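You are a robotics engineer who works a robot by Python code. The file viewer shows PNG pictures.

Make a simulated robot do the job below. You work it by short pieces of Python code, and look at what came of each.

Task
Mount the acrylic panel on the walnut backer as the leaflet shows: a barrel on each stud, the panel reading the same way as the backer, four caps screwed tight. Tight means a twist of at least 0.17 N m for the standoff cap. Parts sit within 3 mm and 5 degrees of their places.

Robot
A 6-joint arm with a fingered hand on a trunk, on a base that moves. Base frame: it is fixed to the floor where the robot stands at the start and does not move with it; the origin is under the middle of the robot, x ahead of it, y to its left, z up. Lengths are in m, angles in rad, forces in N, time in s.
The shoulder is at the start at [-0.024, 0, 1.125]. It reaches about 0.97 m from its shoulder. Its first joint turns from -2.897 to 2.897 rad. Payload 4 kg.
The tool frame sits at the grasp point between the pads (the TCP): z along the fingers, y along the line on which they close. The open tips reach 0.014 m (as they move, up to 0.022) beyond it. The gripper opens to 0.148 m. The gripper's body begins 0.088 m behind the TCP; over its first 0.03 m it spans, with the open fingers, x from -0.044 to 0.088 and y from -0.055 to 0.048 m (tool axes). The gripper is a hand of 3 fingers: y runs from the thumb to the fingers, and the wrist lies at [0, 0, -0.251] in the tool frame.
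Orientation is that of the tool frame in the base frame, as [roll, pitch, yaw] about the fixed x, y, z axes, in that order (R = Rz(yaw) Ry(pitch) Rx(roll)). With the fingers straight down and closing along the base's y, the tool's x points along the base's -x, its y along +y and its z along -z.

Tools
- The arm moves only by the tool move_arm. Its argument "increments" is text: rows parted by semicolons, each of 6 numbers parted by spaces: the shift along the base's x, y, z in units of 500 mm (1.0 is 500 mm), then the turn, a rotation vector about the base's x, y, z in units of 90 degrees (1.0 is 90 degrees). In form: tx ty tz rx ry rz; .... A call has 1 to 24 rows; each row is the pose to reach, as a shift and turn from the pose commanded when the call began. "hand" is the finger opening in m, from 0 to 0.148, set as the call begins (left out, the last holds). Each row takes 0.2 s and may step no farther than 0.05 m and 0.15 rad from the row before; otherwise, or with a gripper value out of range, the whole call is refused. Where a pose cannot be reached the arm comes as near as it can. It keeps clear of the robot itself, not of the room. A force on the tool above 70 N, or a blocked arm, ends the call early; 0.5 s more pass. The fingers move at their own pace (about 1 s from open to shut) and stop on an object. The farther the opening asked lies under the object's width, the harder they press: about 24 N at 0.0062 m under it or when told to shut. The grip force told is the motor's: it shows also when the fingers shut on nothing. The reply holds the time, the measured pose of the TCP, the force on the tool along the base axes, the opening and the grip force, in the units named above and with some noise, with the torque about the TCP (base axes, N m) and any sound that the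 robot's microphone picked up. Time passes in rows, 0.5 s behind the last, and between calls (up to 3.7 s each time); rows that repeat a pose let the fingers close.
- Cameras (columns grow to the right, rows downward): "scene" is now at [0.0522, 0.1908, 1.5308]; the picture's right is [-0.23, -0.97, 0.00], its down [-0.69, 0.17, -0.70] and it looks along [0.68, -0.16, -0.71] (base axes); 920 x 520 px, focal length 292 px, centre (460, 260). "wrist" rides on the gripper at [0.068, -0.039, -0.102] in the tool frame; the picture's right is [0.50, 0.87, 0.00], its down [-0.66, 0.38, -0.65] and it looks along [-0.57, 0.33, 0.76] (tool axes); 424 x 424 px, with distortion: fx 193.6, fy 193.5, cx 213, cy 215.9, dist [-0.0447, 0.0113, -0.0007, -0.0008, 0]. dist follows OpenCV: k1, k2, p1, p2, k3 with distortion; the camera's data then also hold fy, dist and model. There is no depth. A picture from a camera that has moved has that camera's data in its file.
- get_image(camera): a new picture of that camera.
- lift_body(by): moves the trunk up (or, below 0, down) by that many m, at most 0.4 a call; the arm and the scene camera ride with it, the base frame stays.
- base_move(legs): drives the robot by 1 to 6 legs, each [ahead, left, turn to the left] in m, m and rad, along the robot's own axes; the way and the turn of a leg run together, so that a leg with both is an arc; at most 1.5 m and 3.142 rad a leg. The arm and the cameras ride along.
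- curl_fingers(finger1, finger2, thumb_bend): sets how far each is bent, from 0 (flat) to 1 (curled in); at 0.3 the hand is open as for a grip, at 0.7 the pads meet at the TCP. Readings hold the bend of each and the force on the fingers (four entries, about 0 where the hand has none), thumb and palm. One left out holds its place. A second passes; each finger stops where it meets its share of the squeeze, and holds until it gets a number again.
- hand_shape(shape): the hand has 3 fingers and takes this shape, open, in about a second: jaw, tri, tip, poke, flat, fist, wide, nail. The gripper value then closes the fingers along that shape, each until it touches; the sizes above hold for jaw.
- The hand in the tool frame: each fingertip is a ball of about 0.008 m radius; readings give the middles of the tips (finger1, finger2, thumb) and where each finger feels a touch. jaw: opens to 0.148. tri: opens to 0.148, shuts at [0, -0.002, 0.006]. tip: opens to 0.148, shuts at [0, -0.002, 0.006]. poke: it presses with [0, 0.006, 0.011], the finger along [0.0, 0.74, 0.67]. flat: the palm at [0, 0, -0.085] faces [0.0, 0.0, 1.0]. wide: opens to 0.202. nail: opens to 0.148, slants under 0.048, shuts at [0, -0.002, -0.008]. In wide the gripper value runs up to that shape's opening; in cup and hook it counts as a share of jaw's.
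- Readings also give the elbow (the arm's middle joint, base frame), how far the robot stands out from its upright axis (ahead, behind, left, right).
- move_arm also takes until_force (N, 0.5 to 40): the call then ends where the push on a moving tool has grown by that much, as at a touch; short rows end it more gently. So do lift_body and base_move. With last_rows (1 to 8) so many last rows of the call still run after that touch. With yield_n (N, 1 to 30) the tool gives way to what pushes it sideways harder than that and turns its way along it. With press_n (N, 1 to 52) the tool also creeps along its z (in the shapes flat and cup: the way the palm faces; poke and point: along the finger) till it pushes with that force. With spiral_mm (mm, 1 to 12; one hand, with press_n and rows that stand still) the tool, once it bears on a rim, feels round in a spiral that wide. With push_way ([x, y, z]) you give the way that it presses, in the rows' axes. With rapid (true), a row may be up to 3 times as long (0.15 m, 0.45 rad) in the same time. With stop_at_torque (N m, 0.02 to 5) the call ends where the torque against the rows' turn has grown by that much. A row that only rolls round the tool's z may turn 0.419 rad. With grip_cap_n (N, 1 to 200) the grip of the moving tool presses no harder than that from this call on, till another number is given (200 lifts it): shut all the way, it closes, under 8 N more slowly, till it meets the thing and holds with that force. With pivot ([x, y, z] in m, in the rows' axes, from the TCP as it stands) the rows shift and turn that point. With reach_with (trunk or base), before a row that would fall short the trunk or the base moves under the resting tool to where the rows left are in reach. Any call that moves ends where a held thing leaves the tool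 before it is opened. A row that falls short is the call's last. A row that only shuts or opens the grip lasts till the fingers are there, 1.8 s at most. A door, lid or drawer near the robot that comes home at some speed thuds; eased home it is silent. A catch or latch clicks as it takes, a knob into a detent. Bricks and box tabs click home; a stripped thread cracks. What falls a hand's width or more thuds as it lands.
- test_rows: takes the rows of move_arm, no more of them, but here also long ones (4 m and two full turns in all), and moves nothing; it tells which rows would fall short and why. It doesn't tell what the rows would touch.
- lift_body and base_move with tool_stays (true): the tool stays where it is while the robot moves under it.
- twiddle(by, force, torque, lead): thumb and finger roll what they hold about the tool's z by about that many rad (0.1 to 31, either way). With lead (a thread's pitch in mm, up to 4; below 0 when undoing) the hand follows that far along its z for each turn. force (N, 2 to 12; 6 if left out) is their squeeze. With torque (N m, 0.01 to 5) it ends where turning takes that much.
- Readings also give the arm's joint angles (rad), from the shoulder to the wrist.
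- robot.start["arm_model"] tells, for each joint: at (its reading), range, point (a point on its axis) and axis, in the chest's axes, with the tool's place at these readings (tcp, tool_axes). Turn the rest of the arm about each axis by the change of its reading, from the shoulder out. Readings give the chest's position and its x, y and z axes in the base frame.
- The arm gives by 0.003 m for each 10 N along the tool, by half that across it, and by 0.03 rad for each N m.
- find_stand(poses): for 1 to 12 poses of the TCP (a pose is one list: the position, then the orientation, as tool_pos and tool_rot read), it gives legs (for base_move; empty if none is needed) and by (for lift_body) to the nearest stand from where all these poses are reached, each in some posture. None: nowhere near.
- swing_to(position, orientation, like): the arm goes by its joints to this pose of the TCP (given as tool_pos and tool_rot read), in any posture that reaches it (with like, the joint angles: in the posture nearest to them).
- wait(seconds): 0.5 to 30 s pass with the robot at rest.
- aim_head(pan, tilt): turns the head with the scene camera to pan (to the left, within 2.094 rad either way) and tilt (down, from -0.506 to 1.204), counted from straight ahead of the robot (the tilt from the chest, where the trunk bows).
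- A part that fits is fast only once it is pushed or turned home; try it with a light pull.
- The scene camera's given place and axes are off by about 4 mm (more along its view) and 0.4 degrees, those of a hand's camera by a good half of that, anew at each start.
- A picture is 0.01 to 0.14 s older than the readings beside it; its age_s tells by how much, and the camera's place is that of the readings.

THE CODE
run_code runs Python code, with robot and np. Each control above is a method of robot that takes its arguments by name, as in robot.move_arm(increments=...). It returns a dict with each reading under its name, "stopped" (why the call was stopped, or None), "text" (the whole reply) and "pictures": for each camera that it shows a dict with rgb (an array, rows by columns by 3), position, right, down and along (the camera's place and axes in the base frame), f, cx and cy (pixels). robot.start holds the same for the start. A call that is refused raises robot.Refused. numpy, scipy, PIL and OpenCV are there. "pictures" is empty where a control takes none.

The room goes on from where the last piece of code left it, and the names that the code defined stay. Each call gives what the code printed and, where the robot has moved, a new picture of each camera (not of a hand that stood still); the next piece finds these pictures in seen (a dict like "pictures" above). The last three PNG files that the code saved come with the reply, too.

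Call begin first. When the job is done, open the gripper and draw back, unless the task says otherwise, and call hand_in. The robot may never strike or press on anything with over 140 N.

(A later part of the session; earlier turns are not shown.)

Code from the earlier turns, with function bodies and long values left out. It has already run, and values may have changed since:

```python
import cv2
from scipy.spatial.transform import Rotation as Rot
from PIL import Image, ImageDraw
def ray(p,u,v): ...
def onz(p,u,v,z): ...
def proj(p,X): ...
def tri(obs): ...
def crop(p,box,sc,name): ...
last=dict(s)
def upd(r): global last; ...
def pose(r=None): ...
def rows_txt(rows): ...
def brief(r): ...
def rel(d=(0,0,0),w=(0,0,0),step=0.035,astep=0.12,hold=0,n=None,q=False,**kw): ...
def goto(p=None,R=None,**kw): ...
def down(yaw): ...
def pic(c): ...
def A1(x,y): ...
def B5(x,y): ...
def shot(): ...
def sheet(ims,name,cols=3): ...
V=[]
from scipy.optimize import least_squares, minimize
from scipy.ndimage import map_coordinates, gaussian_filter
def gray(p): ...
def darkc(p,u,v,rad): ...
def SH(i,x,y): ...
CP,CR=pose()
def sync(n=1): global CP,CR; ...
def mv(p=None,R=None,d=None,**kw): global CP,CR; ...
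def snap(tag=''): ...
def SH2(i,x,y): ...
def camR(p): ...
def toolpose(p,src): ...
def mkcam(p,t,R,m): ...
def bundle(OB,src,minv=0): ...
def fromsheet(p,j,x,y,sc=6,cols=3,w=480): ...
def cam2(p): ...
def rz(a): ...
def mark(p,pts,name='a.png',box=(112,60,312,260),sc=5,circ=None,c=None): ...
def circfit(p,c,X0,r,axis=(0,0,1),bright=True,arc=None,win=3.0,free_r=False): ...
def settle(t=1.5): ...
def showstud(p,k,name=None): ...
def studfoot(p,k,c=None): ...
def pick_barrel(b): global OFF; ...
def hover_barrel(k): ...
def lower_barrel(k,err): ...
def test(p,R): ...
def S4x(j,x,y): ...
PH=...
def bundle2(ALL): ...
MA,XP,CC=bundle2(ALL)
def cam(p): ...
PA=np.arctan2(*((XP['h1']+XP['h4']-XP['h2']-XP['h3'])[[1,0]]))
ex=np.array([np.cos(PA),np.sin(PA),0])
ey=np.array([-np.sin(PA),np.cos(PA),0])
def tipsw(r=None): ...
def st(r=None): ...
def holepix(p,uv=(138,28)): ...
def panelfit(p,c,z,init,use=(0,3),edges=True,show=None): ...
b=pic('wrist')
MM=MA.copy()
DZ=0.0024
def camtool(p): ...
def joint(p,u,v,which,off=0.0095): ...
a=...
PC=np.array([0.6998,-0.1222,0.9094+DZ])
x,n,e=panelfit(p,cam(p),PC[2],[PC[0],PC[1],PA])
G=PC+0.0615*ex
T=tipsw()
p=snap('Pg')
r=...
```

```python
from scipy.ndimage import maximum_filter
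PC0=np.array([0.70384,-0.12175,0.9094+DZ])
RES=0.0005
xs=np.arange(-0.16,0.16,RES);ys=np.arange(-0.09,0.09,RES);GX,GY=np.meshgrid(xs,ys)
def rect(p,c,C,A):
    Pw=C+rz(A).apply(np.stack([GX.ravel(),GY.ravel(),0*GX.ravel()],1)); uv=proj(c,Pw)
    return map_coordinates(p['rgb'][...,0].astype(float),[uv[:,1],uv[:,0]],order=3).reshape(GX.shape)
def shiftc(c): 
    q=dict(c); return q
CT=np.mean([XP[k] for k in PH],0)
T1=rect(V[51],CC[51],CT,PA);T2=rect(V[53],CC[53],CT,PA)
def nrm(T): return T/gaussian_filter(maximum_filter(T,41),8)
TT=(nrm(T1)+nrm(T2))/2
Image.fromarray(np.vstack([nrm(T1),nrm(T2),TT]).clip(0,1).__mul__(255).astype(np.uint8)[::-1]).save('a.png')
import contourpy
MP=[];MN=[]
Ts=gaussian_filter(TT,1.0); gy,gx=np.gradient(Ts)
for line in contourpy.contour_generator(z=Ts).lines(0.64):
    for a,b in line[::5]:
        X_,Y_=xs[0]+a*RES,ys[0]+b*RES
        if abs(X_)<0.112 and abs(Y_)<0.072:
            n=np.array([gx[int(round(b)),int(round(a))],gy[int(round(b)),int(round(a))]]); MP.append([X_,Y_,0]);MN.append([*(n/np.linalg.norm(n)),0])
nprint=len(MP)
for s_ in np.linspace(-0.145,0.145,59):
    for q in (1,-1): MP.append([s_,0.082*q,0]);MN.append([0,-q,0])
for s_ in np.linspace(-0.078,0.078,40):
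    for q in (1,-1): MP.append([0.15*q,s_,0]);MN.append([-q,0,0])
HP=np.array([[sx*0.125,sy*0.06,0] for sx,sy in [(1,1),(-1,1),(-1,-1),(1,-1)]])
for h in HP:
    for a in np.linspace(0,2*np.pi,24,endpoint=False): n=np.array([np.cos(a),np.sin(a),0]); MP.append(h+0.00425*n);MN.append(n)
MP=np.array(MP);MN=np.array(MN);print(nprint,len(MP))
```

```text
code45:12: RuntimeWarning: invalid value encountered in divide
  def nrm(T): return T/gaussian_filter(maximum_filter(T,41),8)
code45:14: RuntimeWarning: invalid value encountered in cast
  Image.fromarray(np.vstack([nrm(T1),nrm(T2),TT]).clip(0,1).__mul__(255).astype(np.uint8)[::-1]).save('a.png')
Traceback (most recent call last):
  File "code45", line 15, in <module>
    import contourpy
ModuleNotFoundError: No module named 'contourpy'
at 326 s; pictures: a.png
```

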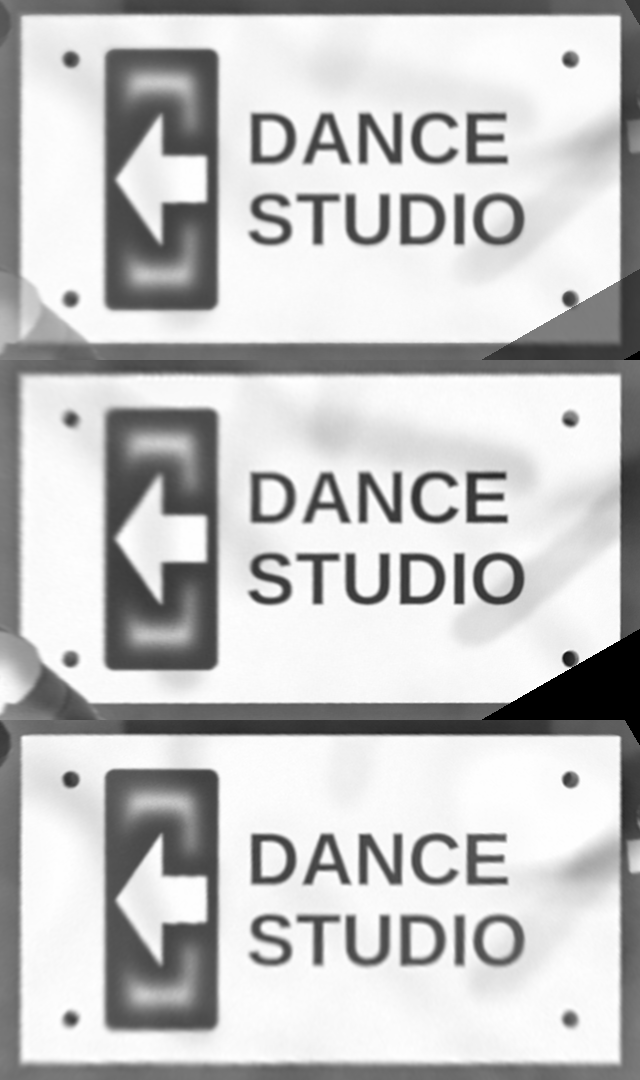

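```python
def nrm(T): return T/(gaussian_filter(maximum_filter(T,81),8)+1)
TT=(nrm(T1)+nrm(T2))/2
Ts=gaussian_filter(TT,1.0); gy,gx=np.gradient(Ts)
cs,_=cv2.findContours((Ts<0.62).astype(np.uint8),cv2.RETR_LIST,cv2.CHAIN_APPROX_NONE)
MP=[];MN=[]
for line in cs:
    for a,b in line[::5,0]:
        X_,Y_=xs[0]+a*RES,ys[0]+b*RES
        if abs(X_)<0.112 and abs(Y_)<0.072:
            n=np.array([gx[b,a],gy[b,a]]); g_=np.linalg.norm(n)
            if g_<0.04: continue
            n/=g_; ts=np.arange(-3,3,0.1); val=map_coordinates(Ts,[b+ts*n[1],a+ts*n[0]],order=3); t=ts[np.gradient(val).argmax()]
            MP.append([X_+t*n[0]*RES,Y_+t*n[1]*RES,0]);MN.append([*n,0])
nprint=len(MP)
for s_ in np.linspace(-0.145,0.145,59):
    for q in (1,-1): MP.append([s_,0.082*q,0]);MN.append([0,-q,0])
for s_ in np.linspace(-0.078,0.078,40):
    for q in (1,-1): MP.append([0.15*q,s_,0]);MN.append([-q,0,0])
HP=np.array([[sx*0.125,sy*0.06,0] for sx,sy in [(1,1),(-1,1),(-1,-1),(1,-1)]])
for h in HP:
    for a in np.linspace(0,2*np.pi,24,endpoint=False): n=np.array([np.cos(a),np.sin(a),0]); MP.append(h+0.00425*n);MN.append(n)
MP=np.array(MP);MN=np.array(MN);print(nprint,len(MP))
HM=np.zeros((424,424),np.uint8)
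cv2.fillPoly(HM,[np.array([(0,100),(78,112),(82,215),(142,315),(0,424)]),np.array([(424,90),(366,105),(345,200),(290,310),(424,424)]),np.array([(0,424),(0,340),(195,315),(197,278),(232,278),(234,315),(424,340),(424,424)])],1)
def track(p,c,t,R,wins=(10,6,4,2.5,2),name=None):
    g=gaussian_filter(p['rgb'][...,0].astype(float),0.6)
    for win in wins:
        Pw=t+R.apply(MP); uv=proj(c,Pw); tg=proj(c,t+R.apply(MP+0.0005*np.cross([0,0,1],MN)))-uv; nn=proj(c,t+R.apply(MP+0.0005*MN))-uv
        n=np.stack([tg[:,1],-tg[:,0]],1); n/=np.linalg.norm(n,axis=1)[:,None]; n*=np.sign((n*nn).sum(1))[:,None]
        ok=(uv[:,0]>3)&(uv[:,0]<420)&(uv[:,1]>3)&(uv[:,1]<340)&((Pw-c['position'])@c['along']>0.02)
        ok[ok]&=HM[uv[ok,1].astype(int),uv[ok,0].astype(int)]==0
        ts=np.arange(-win,win+.01,0.1); Q=uv[ok][:,None]+ts[None,:,None]*n[ok][:,None]
        dv=np.gradient(map_coordinates(g,[Q[...,1],Q[...,0]],order=3,mode='nearest'),axis=1)*10
        j=(dv*np.exp(-0.5*(ts/win)**2)**(1 if win>3 else 0)).argmax(1); ar=np.arange(len(j)); good=(dv[ar,j]>12)&(j>0)&(j<len(ts)-1)
        E=Q[ar,j][good];N=n[ok][good];M=MP[ok][good]
        def f(x): return ((proj(c,t+x[:3]+(Rot.from_rotvec(x[3:])*R).apply(M))-E)*N).sum(1)
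        o=least_squares(f,np.zeros(6),loss='cauchy',f_scale=max(0.3,win/6),x_scale=[.001]*3+[.01]*3); t=t+o.x[:3];R=Rot.from_rotvec(o.x[3:])*R
    if name:
        im=Image.fromarray(p['rgb']).resize((1272,1272),Image.BICUBIC);d=ImageDraw.Draw(im)
        for u,v in (proj(c,t+R.apply(MP))+0.5)*3-0.5: d.ellipse([u-1,v-1,u+1,v+1],fill='red')
        im.save(name)
    return t,R,len(E),np.median(np.abs(o.fun))
RT=Rot.from_matrix([[0,-1,0],[-1,0,0],[0,0,-1]])   # panel in tool frame, nominal
def inhand(p,t0,R0=RT,name=None,**k):
    t,R,n,e=track(p,camtool(p),np.array(t0,float),R0,name=name,**k)
    tp,TR=toolpose(p,'avg')
    print('tool-frame centre',(t*1000).round(1),'rot',((R*RT.inv()).as_rotvec()*1000).round(1),n,round(e,2),'| world',(tp+TR.apply(t)).round(4),(TR*R).as_euler('xyz').round(4))
    return t,R
for i,t0 in [(55,[0,0.056,-0.012]),(56,[0,0.060,-0.011]),(57,[0,0.060,-0.011]),(59,[0,0.060,-0.009]),(63,[0,0.063,-0.011])]: print(i,end=' ');inhand(V[i],t0)
st(settle(2)); p=snap('Pg'); tH,RH=inhand(p,[0,0.067,-0.005],name='a.png')
```

```text
718 1012
55 tool-frame centre [  0.6  55.6 -13.5] rot [ 3.7 -0.4  1.7] 583 0.1 | world [ 0.7042 -0.1217  0.9128] [-0.0006  0.0007  0.0609]
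56 tool-frame centre [  0.7  58.9 -10.6] rot [ 6.6 -3.2  0.1] 584 0.1 | world [ 0.7011 -0.1224  0.9122] [ 0.0008 -0.0001  0.062 ]
57 tool-frame centre [  0.7  58.8 -10.5] rot [13.2 -3.5  0.5] 582 0.1 | world [ 0.7005 -0.1222  0.9126] [-0.0003  0.0016  0.0621]
59 tool-frame centre [ 0.7 58.9 -7.6] rot [27.4 -2.5  1. ] 600 0.1 | world [ 0.7005 -0.1219  0.9137] [-0.0002 -0.0207  0.0606]
63 tool-frame centre [  0.   62.8 -10.8] rot [ 6.7 -4.7  1.1] 579 0.1 | world [ 0.6982 -0.1211  0.9122] [0.0011 0.0009 0.0616]
328.1 pos [0.7612, -0.119, 0.9106] mf [-0.07, 0.1, -1.97] tq [-0.04, -0.01, -0.01] ff [12.0, 12.4, 0.1, 0.0, 3.7, 0.0] 
   tips [[0.0872, 0.0517, -0.006], [-0.0873, 0.0517, -0.005], [0.0, -0.0892, 0.0005]] 
   touch [[0.082, 0.0515, -0.0045], [-0.0818, 0.051, -0.0049], [0.0, -0.0833, -0.0059]]
64 read-cmd [-0.4 -1.  -1.9] [-1.   0.5  0.9] cam-cmd [-1.3  0.4 -1.4]
tool-frame centre [ 0.3 67.1 -4.5] rot [34.1 -1.8  0. ] 604 0.1 | world [ 0.6936 -0.1228  0.9151] [-0.0005 -0.0344  0.0611]
at 329 s; pictures: scene, wrist, a.png
```

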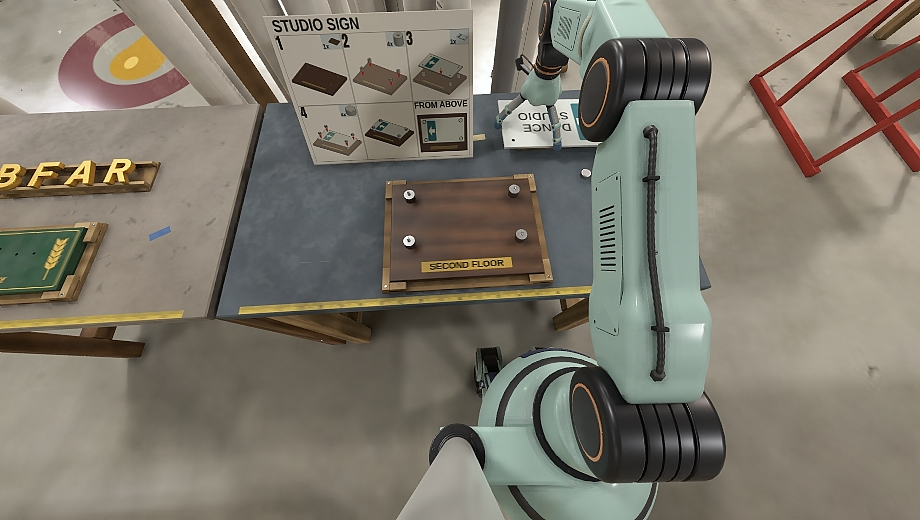

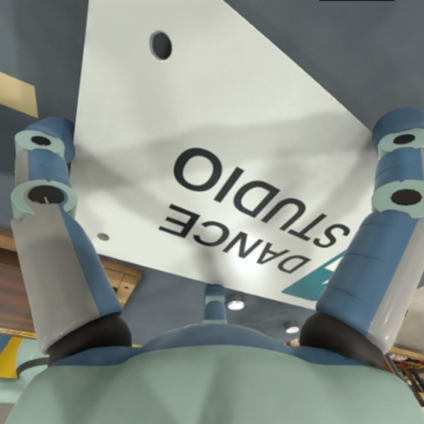

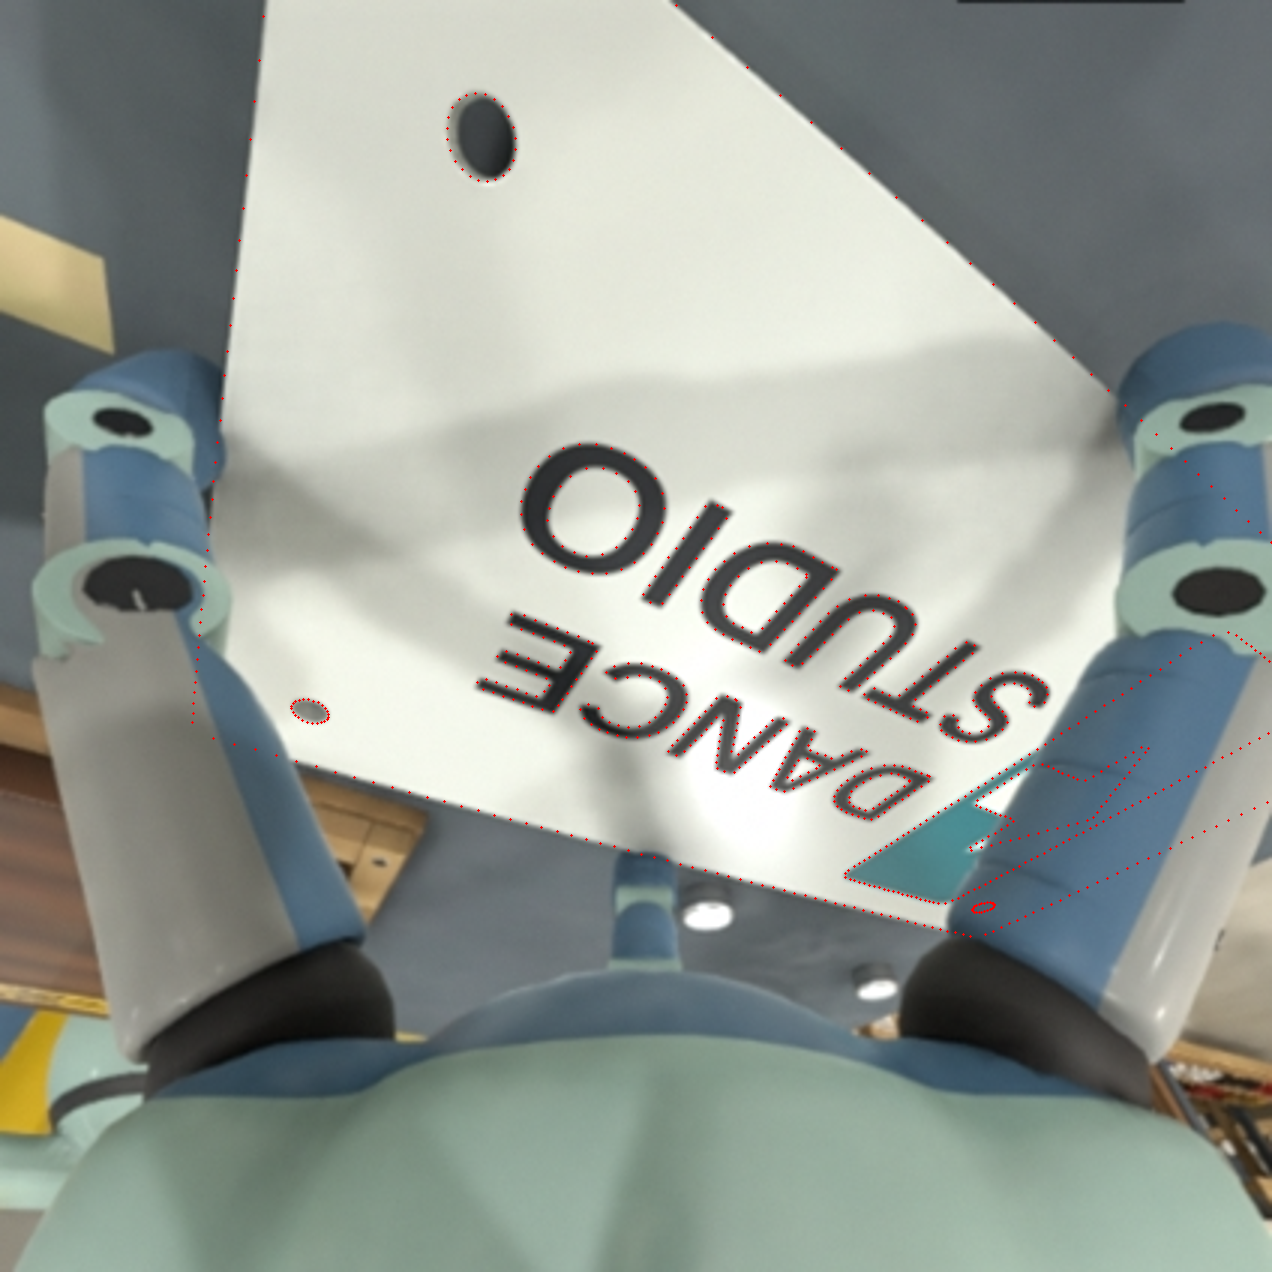

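```python
r=mv(d=[0,0,-0.004],step=0.001,hold=2); st(r)
r=mv(d=[0,0,-0.002],step=0.001,hold=2); st(r)
p=snap('Pg'); tH,RH=inhand(p,tH,RH)
r=mv(d=[0,0,0],hand=0.202,hold=3); st(r)
r=mv(d=[0,0,0.04],step=0.005); st(r)
mv(d=[0,0,0.04])
upd(robot.hand_shape(shape='jaw')); settle(0.5)
p=snap('P'); t,R,n,e=track(p,cam(p),np.array([0.6936,-0.1228,0.912]),rz(0.061)); print(t,R.as_euler('xyz'),n,e); PC=t.copy()
for i,box in [(1,(130,270,330,350)),(10,(100,270,300,350)),(0,(130,240,330,320))]:
    crop(V[i],box,8,'v%d.png'%i)
sheet([Image.open('v1.png'),Image.open('v10.png'),Image.open('v0.png')],'a.png',1)
```

```text
329.9 pos [0.7614, -0.1176, 0.9084] mf [0.42, -0.49, -0.32] tq [-0.03, 0.2, 0.01] ff [12.7, 12.4, 0.0, 0.0, 3.1, 0.0] 
   tips [[0.0878, 0.0514, -0.005], [-0.0871, 0.0506, -0.0061], [0.0004, -0.0897, 0.0003]] 
   touch [[0.0824, 0.0506, -0.005], [-0.0822, 0.051, -0.0053], [0.0003, -0.0831, -0.0045]]
330.8 pos [0.7608, -0.1176, 0.9056] mf [-0.14, 0.21, 0.19] tq [-0.01, 0.2, 0.02] ff [12.9, 12.8, 0.0, 0.0, 2.3, 0.1] 
   tips [[0.0878, 0.0514, -0.005], [-0.0871, 0.0506, -0.0061], [0.0004, -0.0897, 0.0003]] 
   touch [[0.0829, 0.0511, -0.0052], [-0.082, 0.051, -0.007], [0.0001, -0.0831, -0.0037]]
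65 read-cmd [-0.8  0.4 -0.9] [-2.3  5.5  1.9] cam-cmd [-0.1  1.   0.9]
tool-frame centre [ 0.4 67.2 -5.5] rot [ 4.1 -2.  -1.5] 600 0.1 | world [ 0.6936 -0.1221  0.9123] [-0.0005  0.0015  0.0646]
333.1 pos [0.7611, -0.1175, 0.9055] mf [0.12, -0.21, -0.22] tq [-0.01, -0.02, -0.04] ff [0.1, 0.0, 0.0, 0.1, 0.0, 0.0] 
   tips [[0.0949, 0.0546, -0.0117], [-0.096, 0.0556, -0.0124], [-0.0003, -0.1093, -0.0123]] 
   touch None
335.0 pos [0.761, -0.1164, 0.9471] mf None tq [-0.03, -0.02, -0.01] ff [0.0, 0.1, 0.0, 0.0, 0.0, 0.1] 
   tips [[0.0949, 0.0546, -0.0117], [-0.096, 0.0556, -0.0124], [-0.0003, -0.1093, -0.0123]] 
   touch None
66 read-cmd [ 0.1  2.4 -1.4] [-3.  -0.8  1.9] cam-cmd [-0.1  3.2 -1.4]
[ 0.69350769 -0.12119391  0.91224746] [ 0.0012191  -0.00157501  0.06381235] 854 0.09896094876968319
at 338 s; pictures: scene, wrist, v10.png, v0.png, a.png
```

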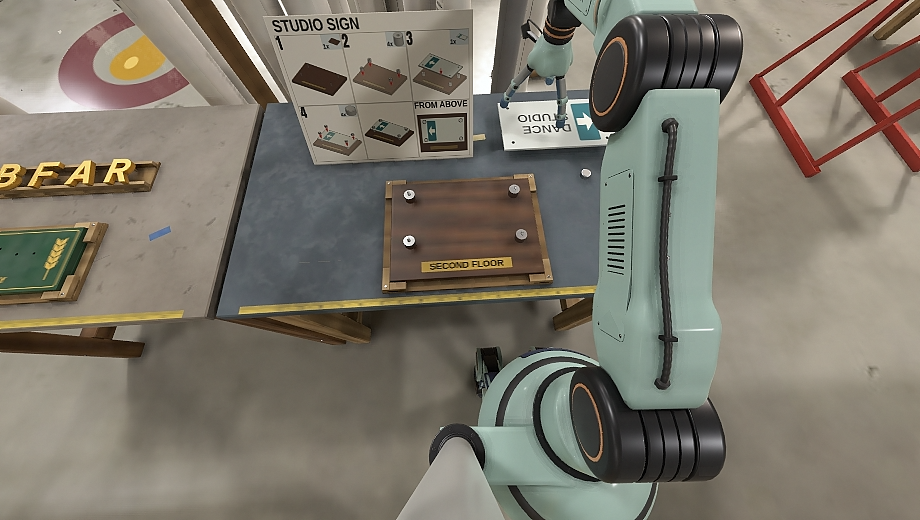

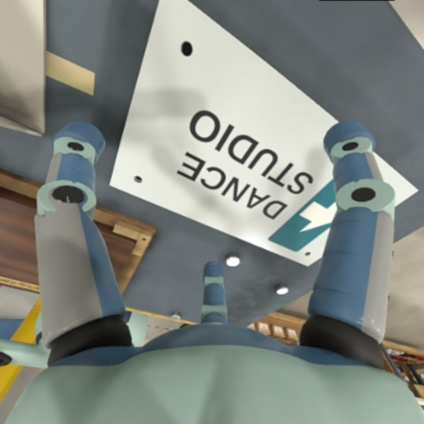

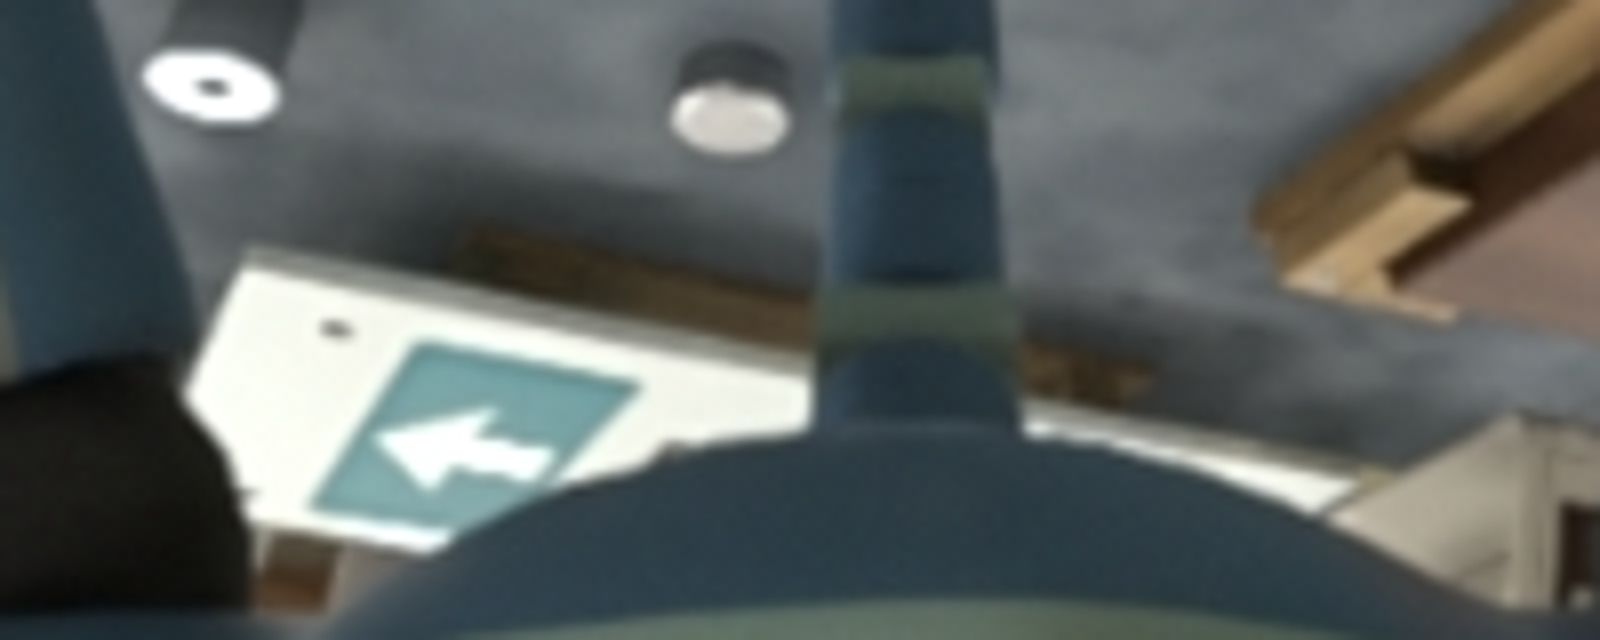

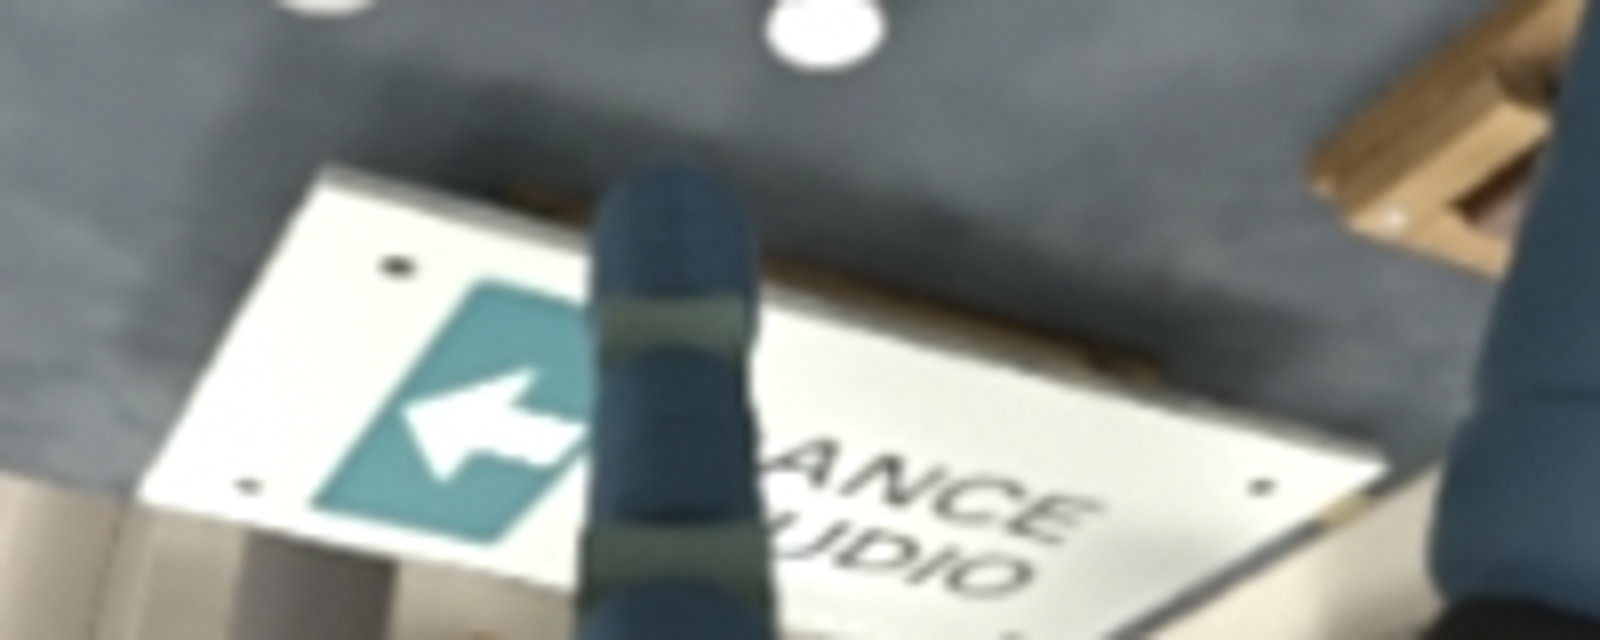

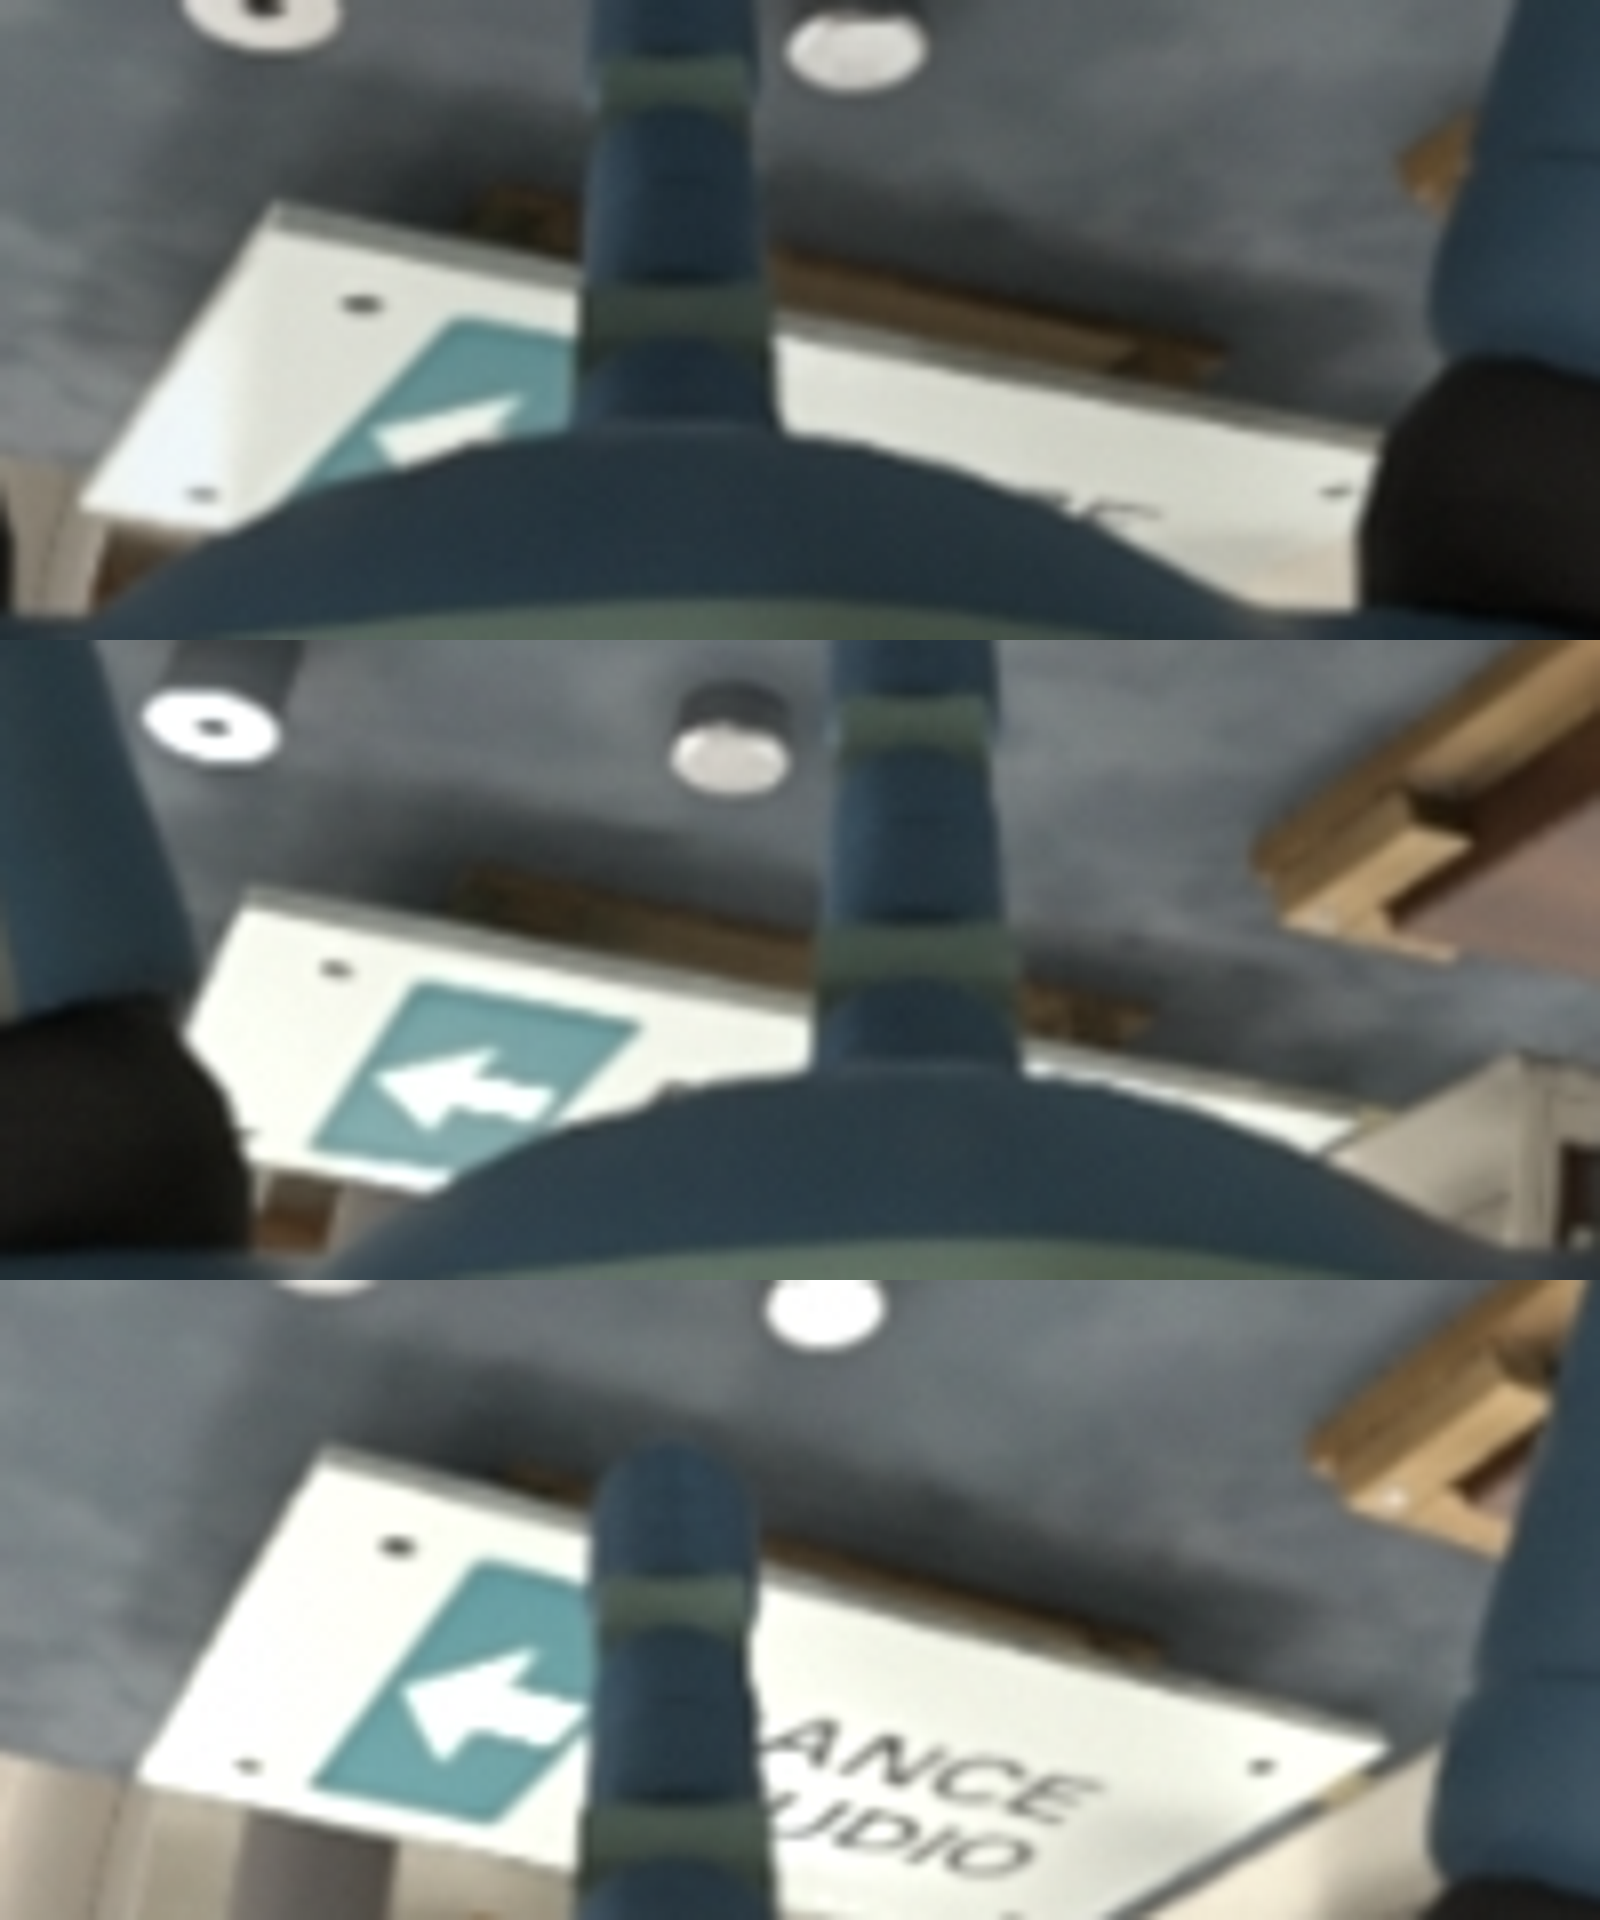

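```python
print(onz(cam(V[1]),130+478/8,270+183/8,0.88),onz(cam(V[1]),130+1230/8,270+352/8,0.88))
print(onz(cam(V[10]),100+478/8,270+230/8,0.88),onz(cam(V[10]),100+1158/8,270+375/8,0.88))
print('jig corner',onz(cam(V[50]),257,111,0.895),onz(cam(V[50]),283,88,0.907))
mv([0.66,0.12,1.08],down(0.0))
upd(robot.curl_fingers(finger1=0.45,finger2=0.45,thumb_bend=0.45))
ims=[]
for b in [0.5,0.6,0.7,0.75,0.8,0.85,0.9,1.0]:
    r=upd(robot.curl_fingers(thumb_bend=b)); print('thumb',b,r['fingertips'][2],r['bend'],r['finger forces']); ims.append(Image.fromarray(pic('wrist')['rgb']))
upd(robot.curl_fingers(thumb_bend=0.4))
for b in [0.5,0.55,0.6,0.65]:
    r=upd(robot.curl_fingers(finger1=b,finger2=b)); print('fingers',b,r['fingertips'][:2],r['bend'],r['finger forces']); ims.append(Image.fromarray(pic('wrist')['rgb']))
sheet(ims,'a.png',4)
```

```text
[ 0.59904298 -0.07208084  0.88      ] [ 0.80707541 -0.06016388  0.88      ]
[ 0.60474641 -0.07190248  0.88      ] [ 0.80730195 -0.06145371  0.88      ]
jig corner [0.76457365 0.03312919 0.895     ] [0.7831169  0.05323669 0.907     ]
thumb 0.5 [-0.0001, -0.0502, 0.0072] [0.45, 0.45, 0.43] [0.1, 0.0, 0.1, 0.0, 0.0, 0.1]
thumb 0.6 [-0.0003, -0.0268, 0.0058] [0.45, 0.45, 0.59] [0.0, 0.1, 0.0, 0.0, 0.0, 0.0]
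thumb 0.7 [-0.0007, -0.0083, 0.0056] [0.45, 0.45, 0.7] [0.0, 0.0, 0.0, 0.0, 0.0, 0.1]
thumb 0.75 [-0.0003, 0.0006, 0.0012] [0.45, 0.45, 0.76] [0.0, 0.0, 0.0, 0.0, 0.1, 0.0]
thumb 0.8 [0.0001, 0.0069, -0.0045] [0.45, 0.45, 0.82] [0.0, 0.0, 0.0, 0.1, 0.0, 0.1]
thumb 0.85 [0.0002, 0.0164, -0.0184] [0.45, 0.45, 0.9] [0.0, 0.0, 0.1, 0.1, 0.1, 0.0]
thumb 0.9 [0.0, 0.0208, -0.0284] [0.45, 0.45, 0.91] [0.0, 0.0, 0.1, 0.1, 0.0, 0.0]
thumb 1.0 [0.0003, 0.0262, -0.0429] [0.45, 0.45, 1.0] [0.1, 0.0, 0.0, 0.0, 0.0, 0.0]
fingers 0.5 [[0.0383, 0.0216, 0.0061], [-0.0394, 0.0219, 0.0067]] [0.5, 0.5, 0.49] [0.1, 0.0, 0.0, 0.0, 0.1, 0.0]
fingers 0.55 [[0.0311, 0.0179, 0.0055], [-0.0304, 0.019, 0.0055]] [0.55, 0.55, 0.42] [0.1, 0.1, 0.0, 0.1, 0.0, 0.0]
fingers 0.6 [[0.023, 0.0126, 0.0059], [-0.0227, 0.0128, 0.0063]] [0.6, 0.6, 0.42] [0.1, 0.0, 0.0, 0.1, 0.1, 0.1]
fingers 0.65 [[0.0149, 0.0092, 0.0062], [-0.0158, 0.0093, 0.0062]] [0.65, 0.65, 0.42] [0.1, 0.0, 0.0, 0.0, 0.0, 0.0]
at 357 s; pictures: scene, wrist, a.png
```

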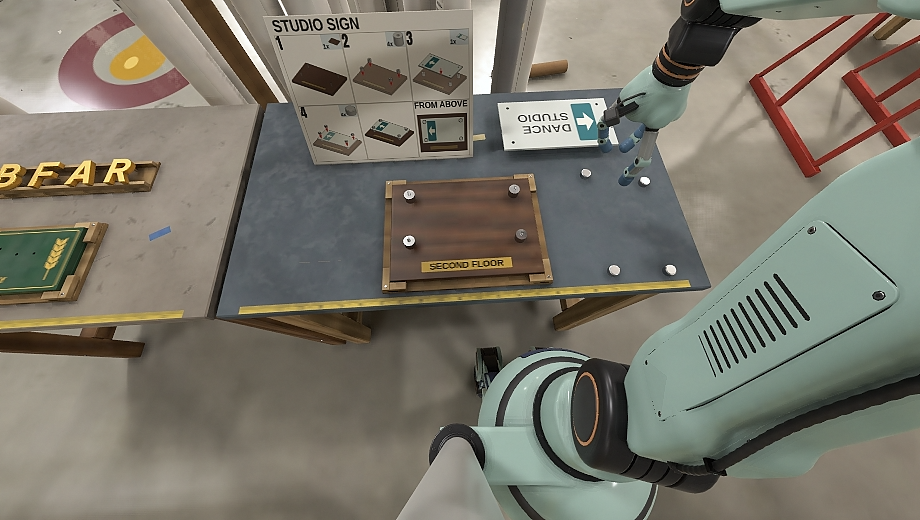

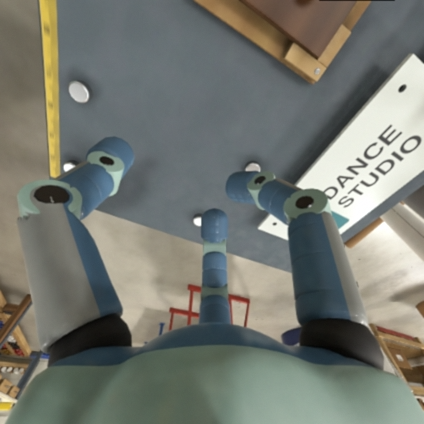

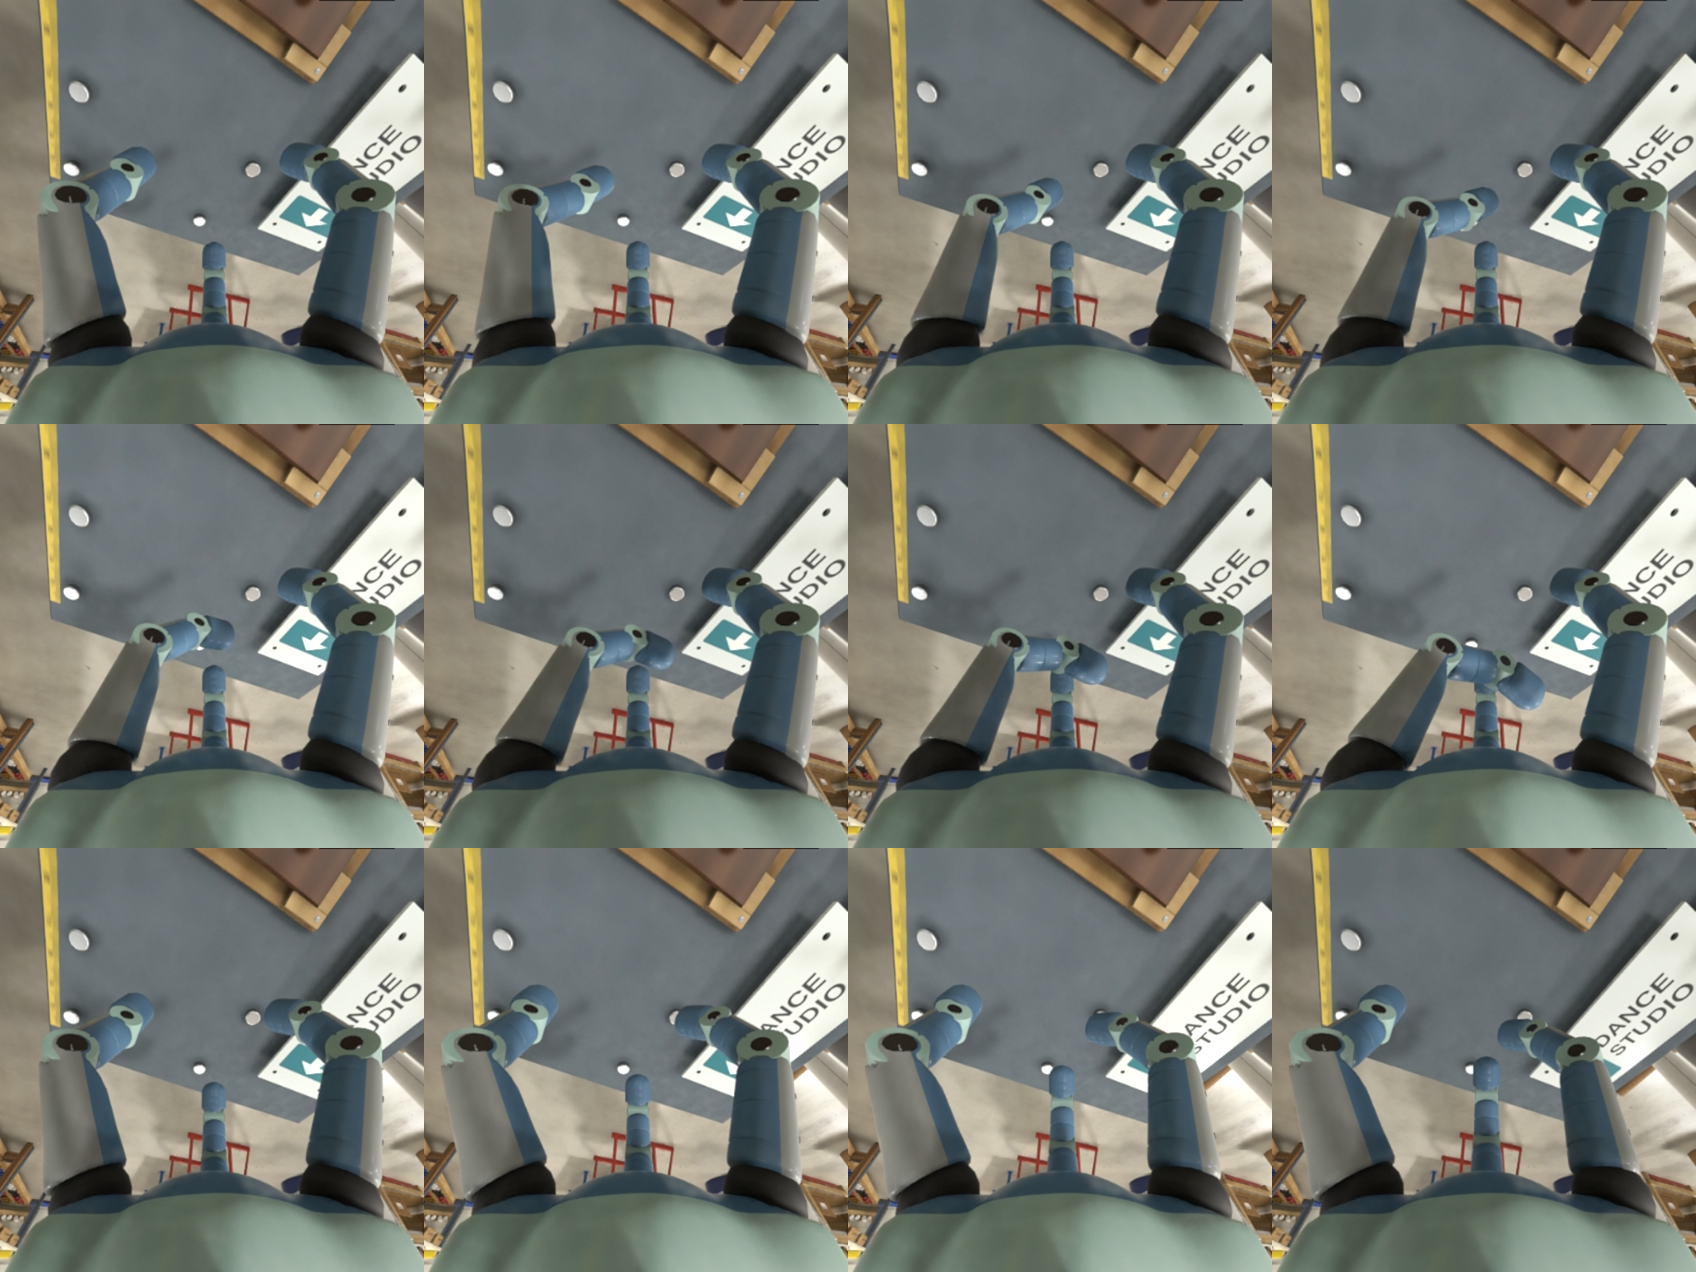

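```python
upd(robot.hand_shape(shape='jaw')); upd(robot.hand_shape(shape='wide'))
PA=0.0638; ex=np.array([np.cos(PA),np.sin(PA),0]);ey=np.array([-np.sin(PA),np.cos(PA),0])
G=PC+0.054*ex
mv([G[0],G[1],1.0],down(-np.pi/2+PA),grip_cap_n=200); mv([G[0],G[1],0.915],step=0.015); settle(2)
p=snap('P'); tH,RH=inhand(p,[0,0.054,0.003]); st()
dx=CR.apply([tH[0],tH[1]-0.054,0]); print(dx)
r=mv([CP[0]+dx[0],CP[1]+dx[1],0.898],step=0.003,until_force=3,hold=2); settle(1)
p=snap('P'); tH,RH=inhand(p,[0,0.054,-0.014]); st()
r=upd(robot.curl_fingers(finger1=0.3,finger2=0.3)); st(r); st(settle(1.5)); print(last['gripper_force'],last['bend'])
p=snap('Pg'); tH,RH=inhand(p,tH,RH)
```

```text
67 read-cmd [ 1.1  0.5 -1.2] [ 4.9  1.9 -2. ] cam-cmd [-0.1  0.3 -1.7]
tool-frame centre [ 1.1 54.5  1.6] rot [-0.3  3.1 -2.9] 661 0.1 | world [ 0.6935 -0.1216  0.912 ] [-0.      0.0016  0.0642]
365.8 pos [0.7485, -0.1173, 0.9138] mf [-0.16, 0.06, 0.06] tq [-0.05, -0.02, 0.01] ff [0.0, 0.1, 0.1, 0.0, 0.0, 0.1] 
   tips [[0.096, 0.0555, -0.0122], [-0.0948, 0.0551, -0.0124], [-0.0002, -0.1088, -0.0137]] 
   touch None
[-4.28226628e-04 -1.10784201e-03  6.09859126e-20]
68 read-cmd [-1.   0.6 -0.6] [ 4.9  1.9 -2. ] cam-cmd [ 1.6 -0.1 -0.5]
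tool-frame centre [ -0.   53.5 -15.1] rot [-0.2  2.6 -2.9] 580 0.1 | world [ 0.6938 -0.1217  0.9127] [0.0014 0.0015 0.0639]
369.1 pos [0.746, -0.1183, 0.8974] mf [-0.33, 0.11, -0.07] tq [0.01, -0.01, 0.02] ff [0.1, 0.1, 0.0, 0.1, 0.1, 0.0] 
   tips [[0.096, 0.0555, -0.0122], [-0.0948, 0.0551, -0.0124], [-0.0002, -0.1088, -0.0137]] 
   touch None
369.9 pos [0.7463, -0.1181, 0.8987] mf [-1.4, -0.41, 2.37] tq [-0.03, 0.18, 0.09] ff [10.3, 9.7, 0.1, 0.1, 0.1, 0.1] 
   tips [[0.0897, 0.0493, -0.0055], [-0.0908, 0.0491, -0.0056], [-0.0002, -0.1088, -0.0137]] 
   touch [[0.0806, 0.0469, -0.0118], [-0.0834, 0.0466, -0.0117], None]
371.4 pos [0.7466, -0.1181, 0.8988] mf [-1.54, -0.22, 4.49] tq [-0.04, 0.21, 0.09] ff [10.2, 9.7, 0.0, 0.0, 0.0, 0.0] 
   tips [[0.0901, 0.0495, -0.0063], [-0.0909, 0.0492, -0.0075], [-0.0002, -0.1088, -0.0137]] 
   touch [[0.0803, 0.0482, -0.0117], [-0.0825, 0.0465, -0.0113], None]
9.7 [0.11, 0.11, 0.0]
69 read-cmd [-0.4  0.8  0.8] [0.7 4.6 4. ] cam-cmd [-0.7  0.1  2.1]
tool-frame centre [ -0.9  50.6 -12.4] rot [ 5.8 -0.5 -1.4] 599 0.1 | world [ 0.6954 -0.1209  0.9122] [0.0008 0.0003 0.067 ]
at 372 s; pictures: scene, wrist
```

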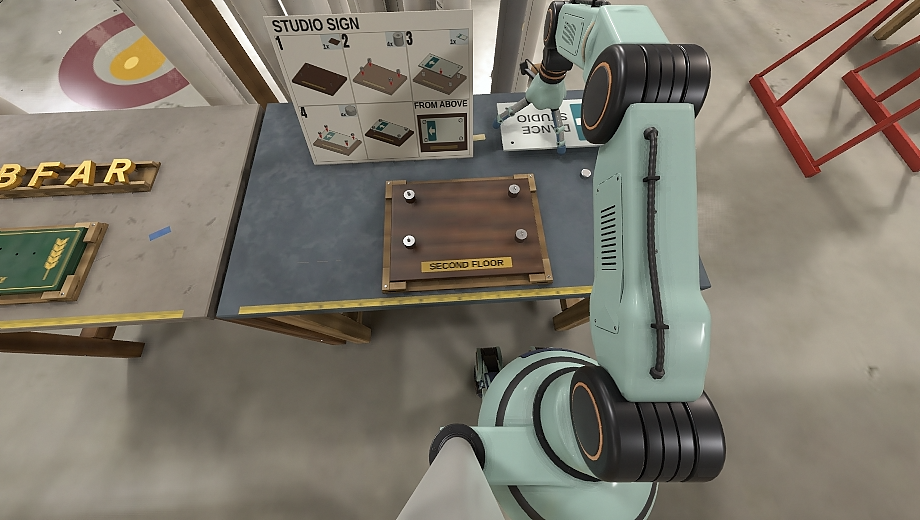

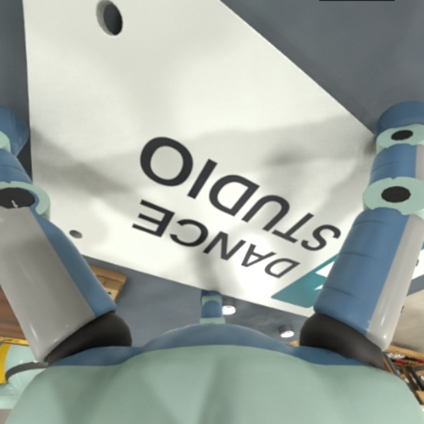

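```python
for i in range(4):
    r=mv(d=[0,0,0.002],step=0.001,hold=4); st(r); p=dict(pic('wrist'));p['tp']=np.array(r['tool_pos']);p['tr']=np.array(r['tool_rot']); tH,RH=inhand(p,tH,RH)
```

```text
373.2 pos [0.7455, -0.1197, 0.9005] mf [-0.5, -0.54, 2.53] tq [-0.08, 0.09, 0.1] ff [10.4, 9.3, 0.0, 0.0, 0.0, 0.0] 
   tips [[0.0904, 0.0495, -0.0046], [-0.0909, 0.0482, -0.0058], [-0.0002, -0.1088, -0.0137]] 
   touch [[0.0806, 0.0483, -0.012], [-0.0827, 0.047, -0.0109], None]
tool-frame centre [ -1.1  50.  -11.7] rot [ 2.8 -0.   1.5] 604 0.1 | world [ 0.6963 -0.1213  0.9123] [ 0.0005 -0.0003  0.064 ]
374.5 pos [0.7473, -0.1189, 0.9011] mf [-0.01, 0.46, 0.26] tq [-0.05, 0.01, 0.01] ff [9.8, 9.7, 0.1, 0.0, 0.0, 0.0] 
   tips [[0.0885, 0.0499, -0.0055], [-0.0909, 0.0482, -0.0058], [-0.0002, -0.1088, -0.0137]] 
   touch [[0.0804, 0.0486, -0.011], [-0.0832, 0.0457, -0.0098], None]
tool-frame centre [ -1.3  49.5 -10.8] rot [0.5 0.6 5.2] 608 0.1 | world [ 0.6975 -0.1206  0.9125] [0.0015 0.     0.0564]
375.8 pos [0.7472, -0.118, 0.903] mf [-0.17, -0.72, -0.72] tq [-0.02, 0.0, 0.01] ff [9.3, 8.8, 0.1, 0.0, 0.0, 0.0] 
   tips [[0.0891, 0.0492, -0.0059], [-0.0922, 0.0467, -0.0051], [-0.0002, -0.1088, -0.0137]] 
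   touch [[0.081, 0.0478, -0.0095], [-0.0824, 0.0459, -0.0088], None]
tool-frame centre [-1.4 49.2 -9.2] rot [-1.2  2.3  6. ] 612 0.1 | world [ 0.6973 -0.1196  0.9123] [0.001  0.0003 0.0558]
377.1 pos [0.7482, -0.1173, 0.9048] mf [-0.26, 0.0, -1.4] tq [0.01, -0.09, 0.02] ff [8.4, 8.2, 0.0, 0.0, 0.0, 0.0] 
   tips [[0.0877, 0.0486, -0.0038], [-0.0896, 0.0466, -0.0048], [-0.0002, -0.1088, -0.0137]] 
   touch [[0.0813, 0.0483, -0.0081], [-0.0831, 0.0455, -0.0074], None]
tool-frame centre [-1.6 49.  -7.4] rot [-2.   2.8  5.2] 619 0.1 | world [ 0.6984 -0.1183  0.9124] [0.0015 0.0007 0.0557]
at 377 s; pictures: scene, wrist
```

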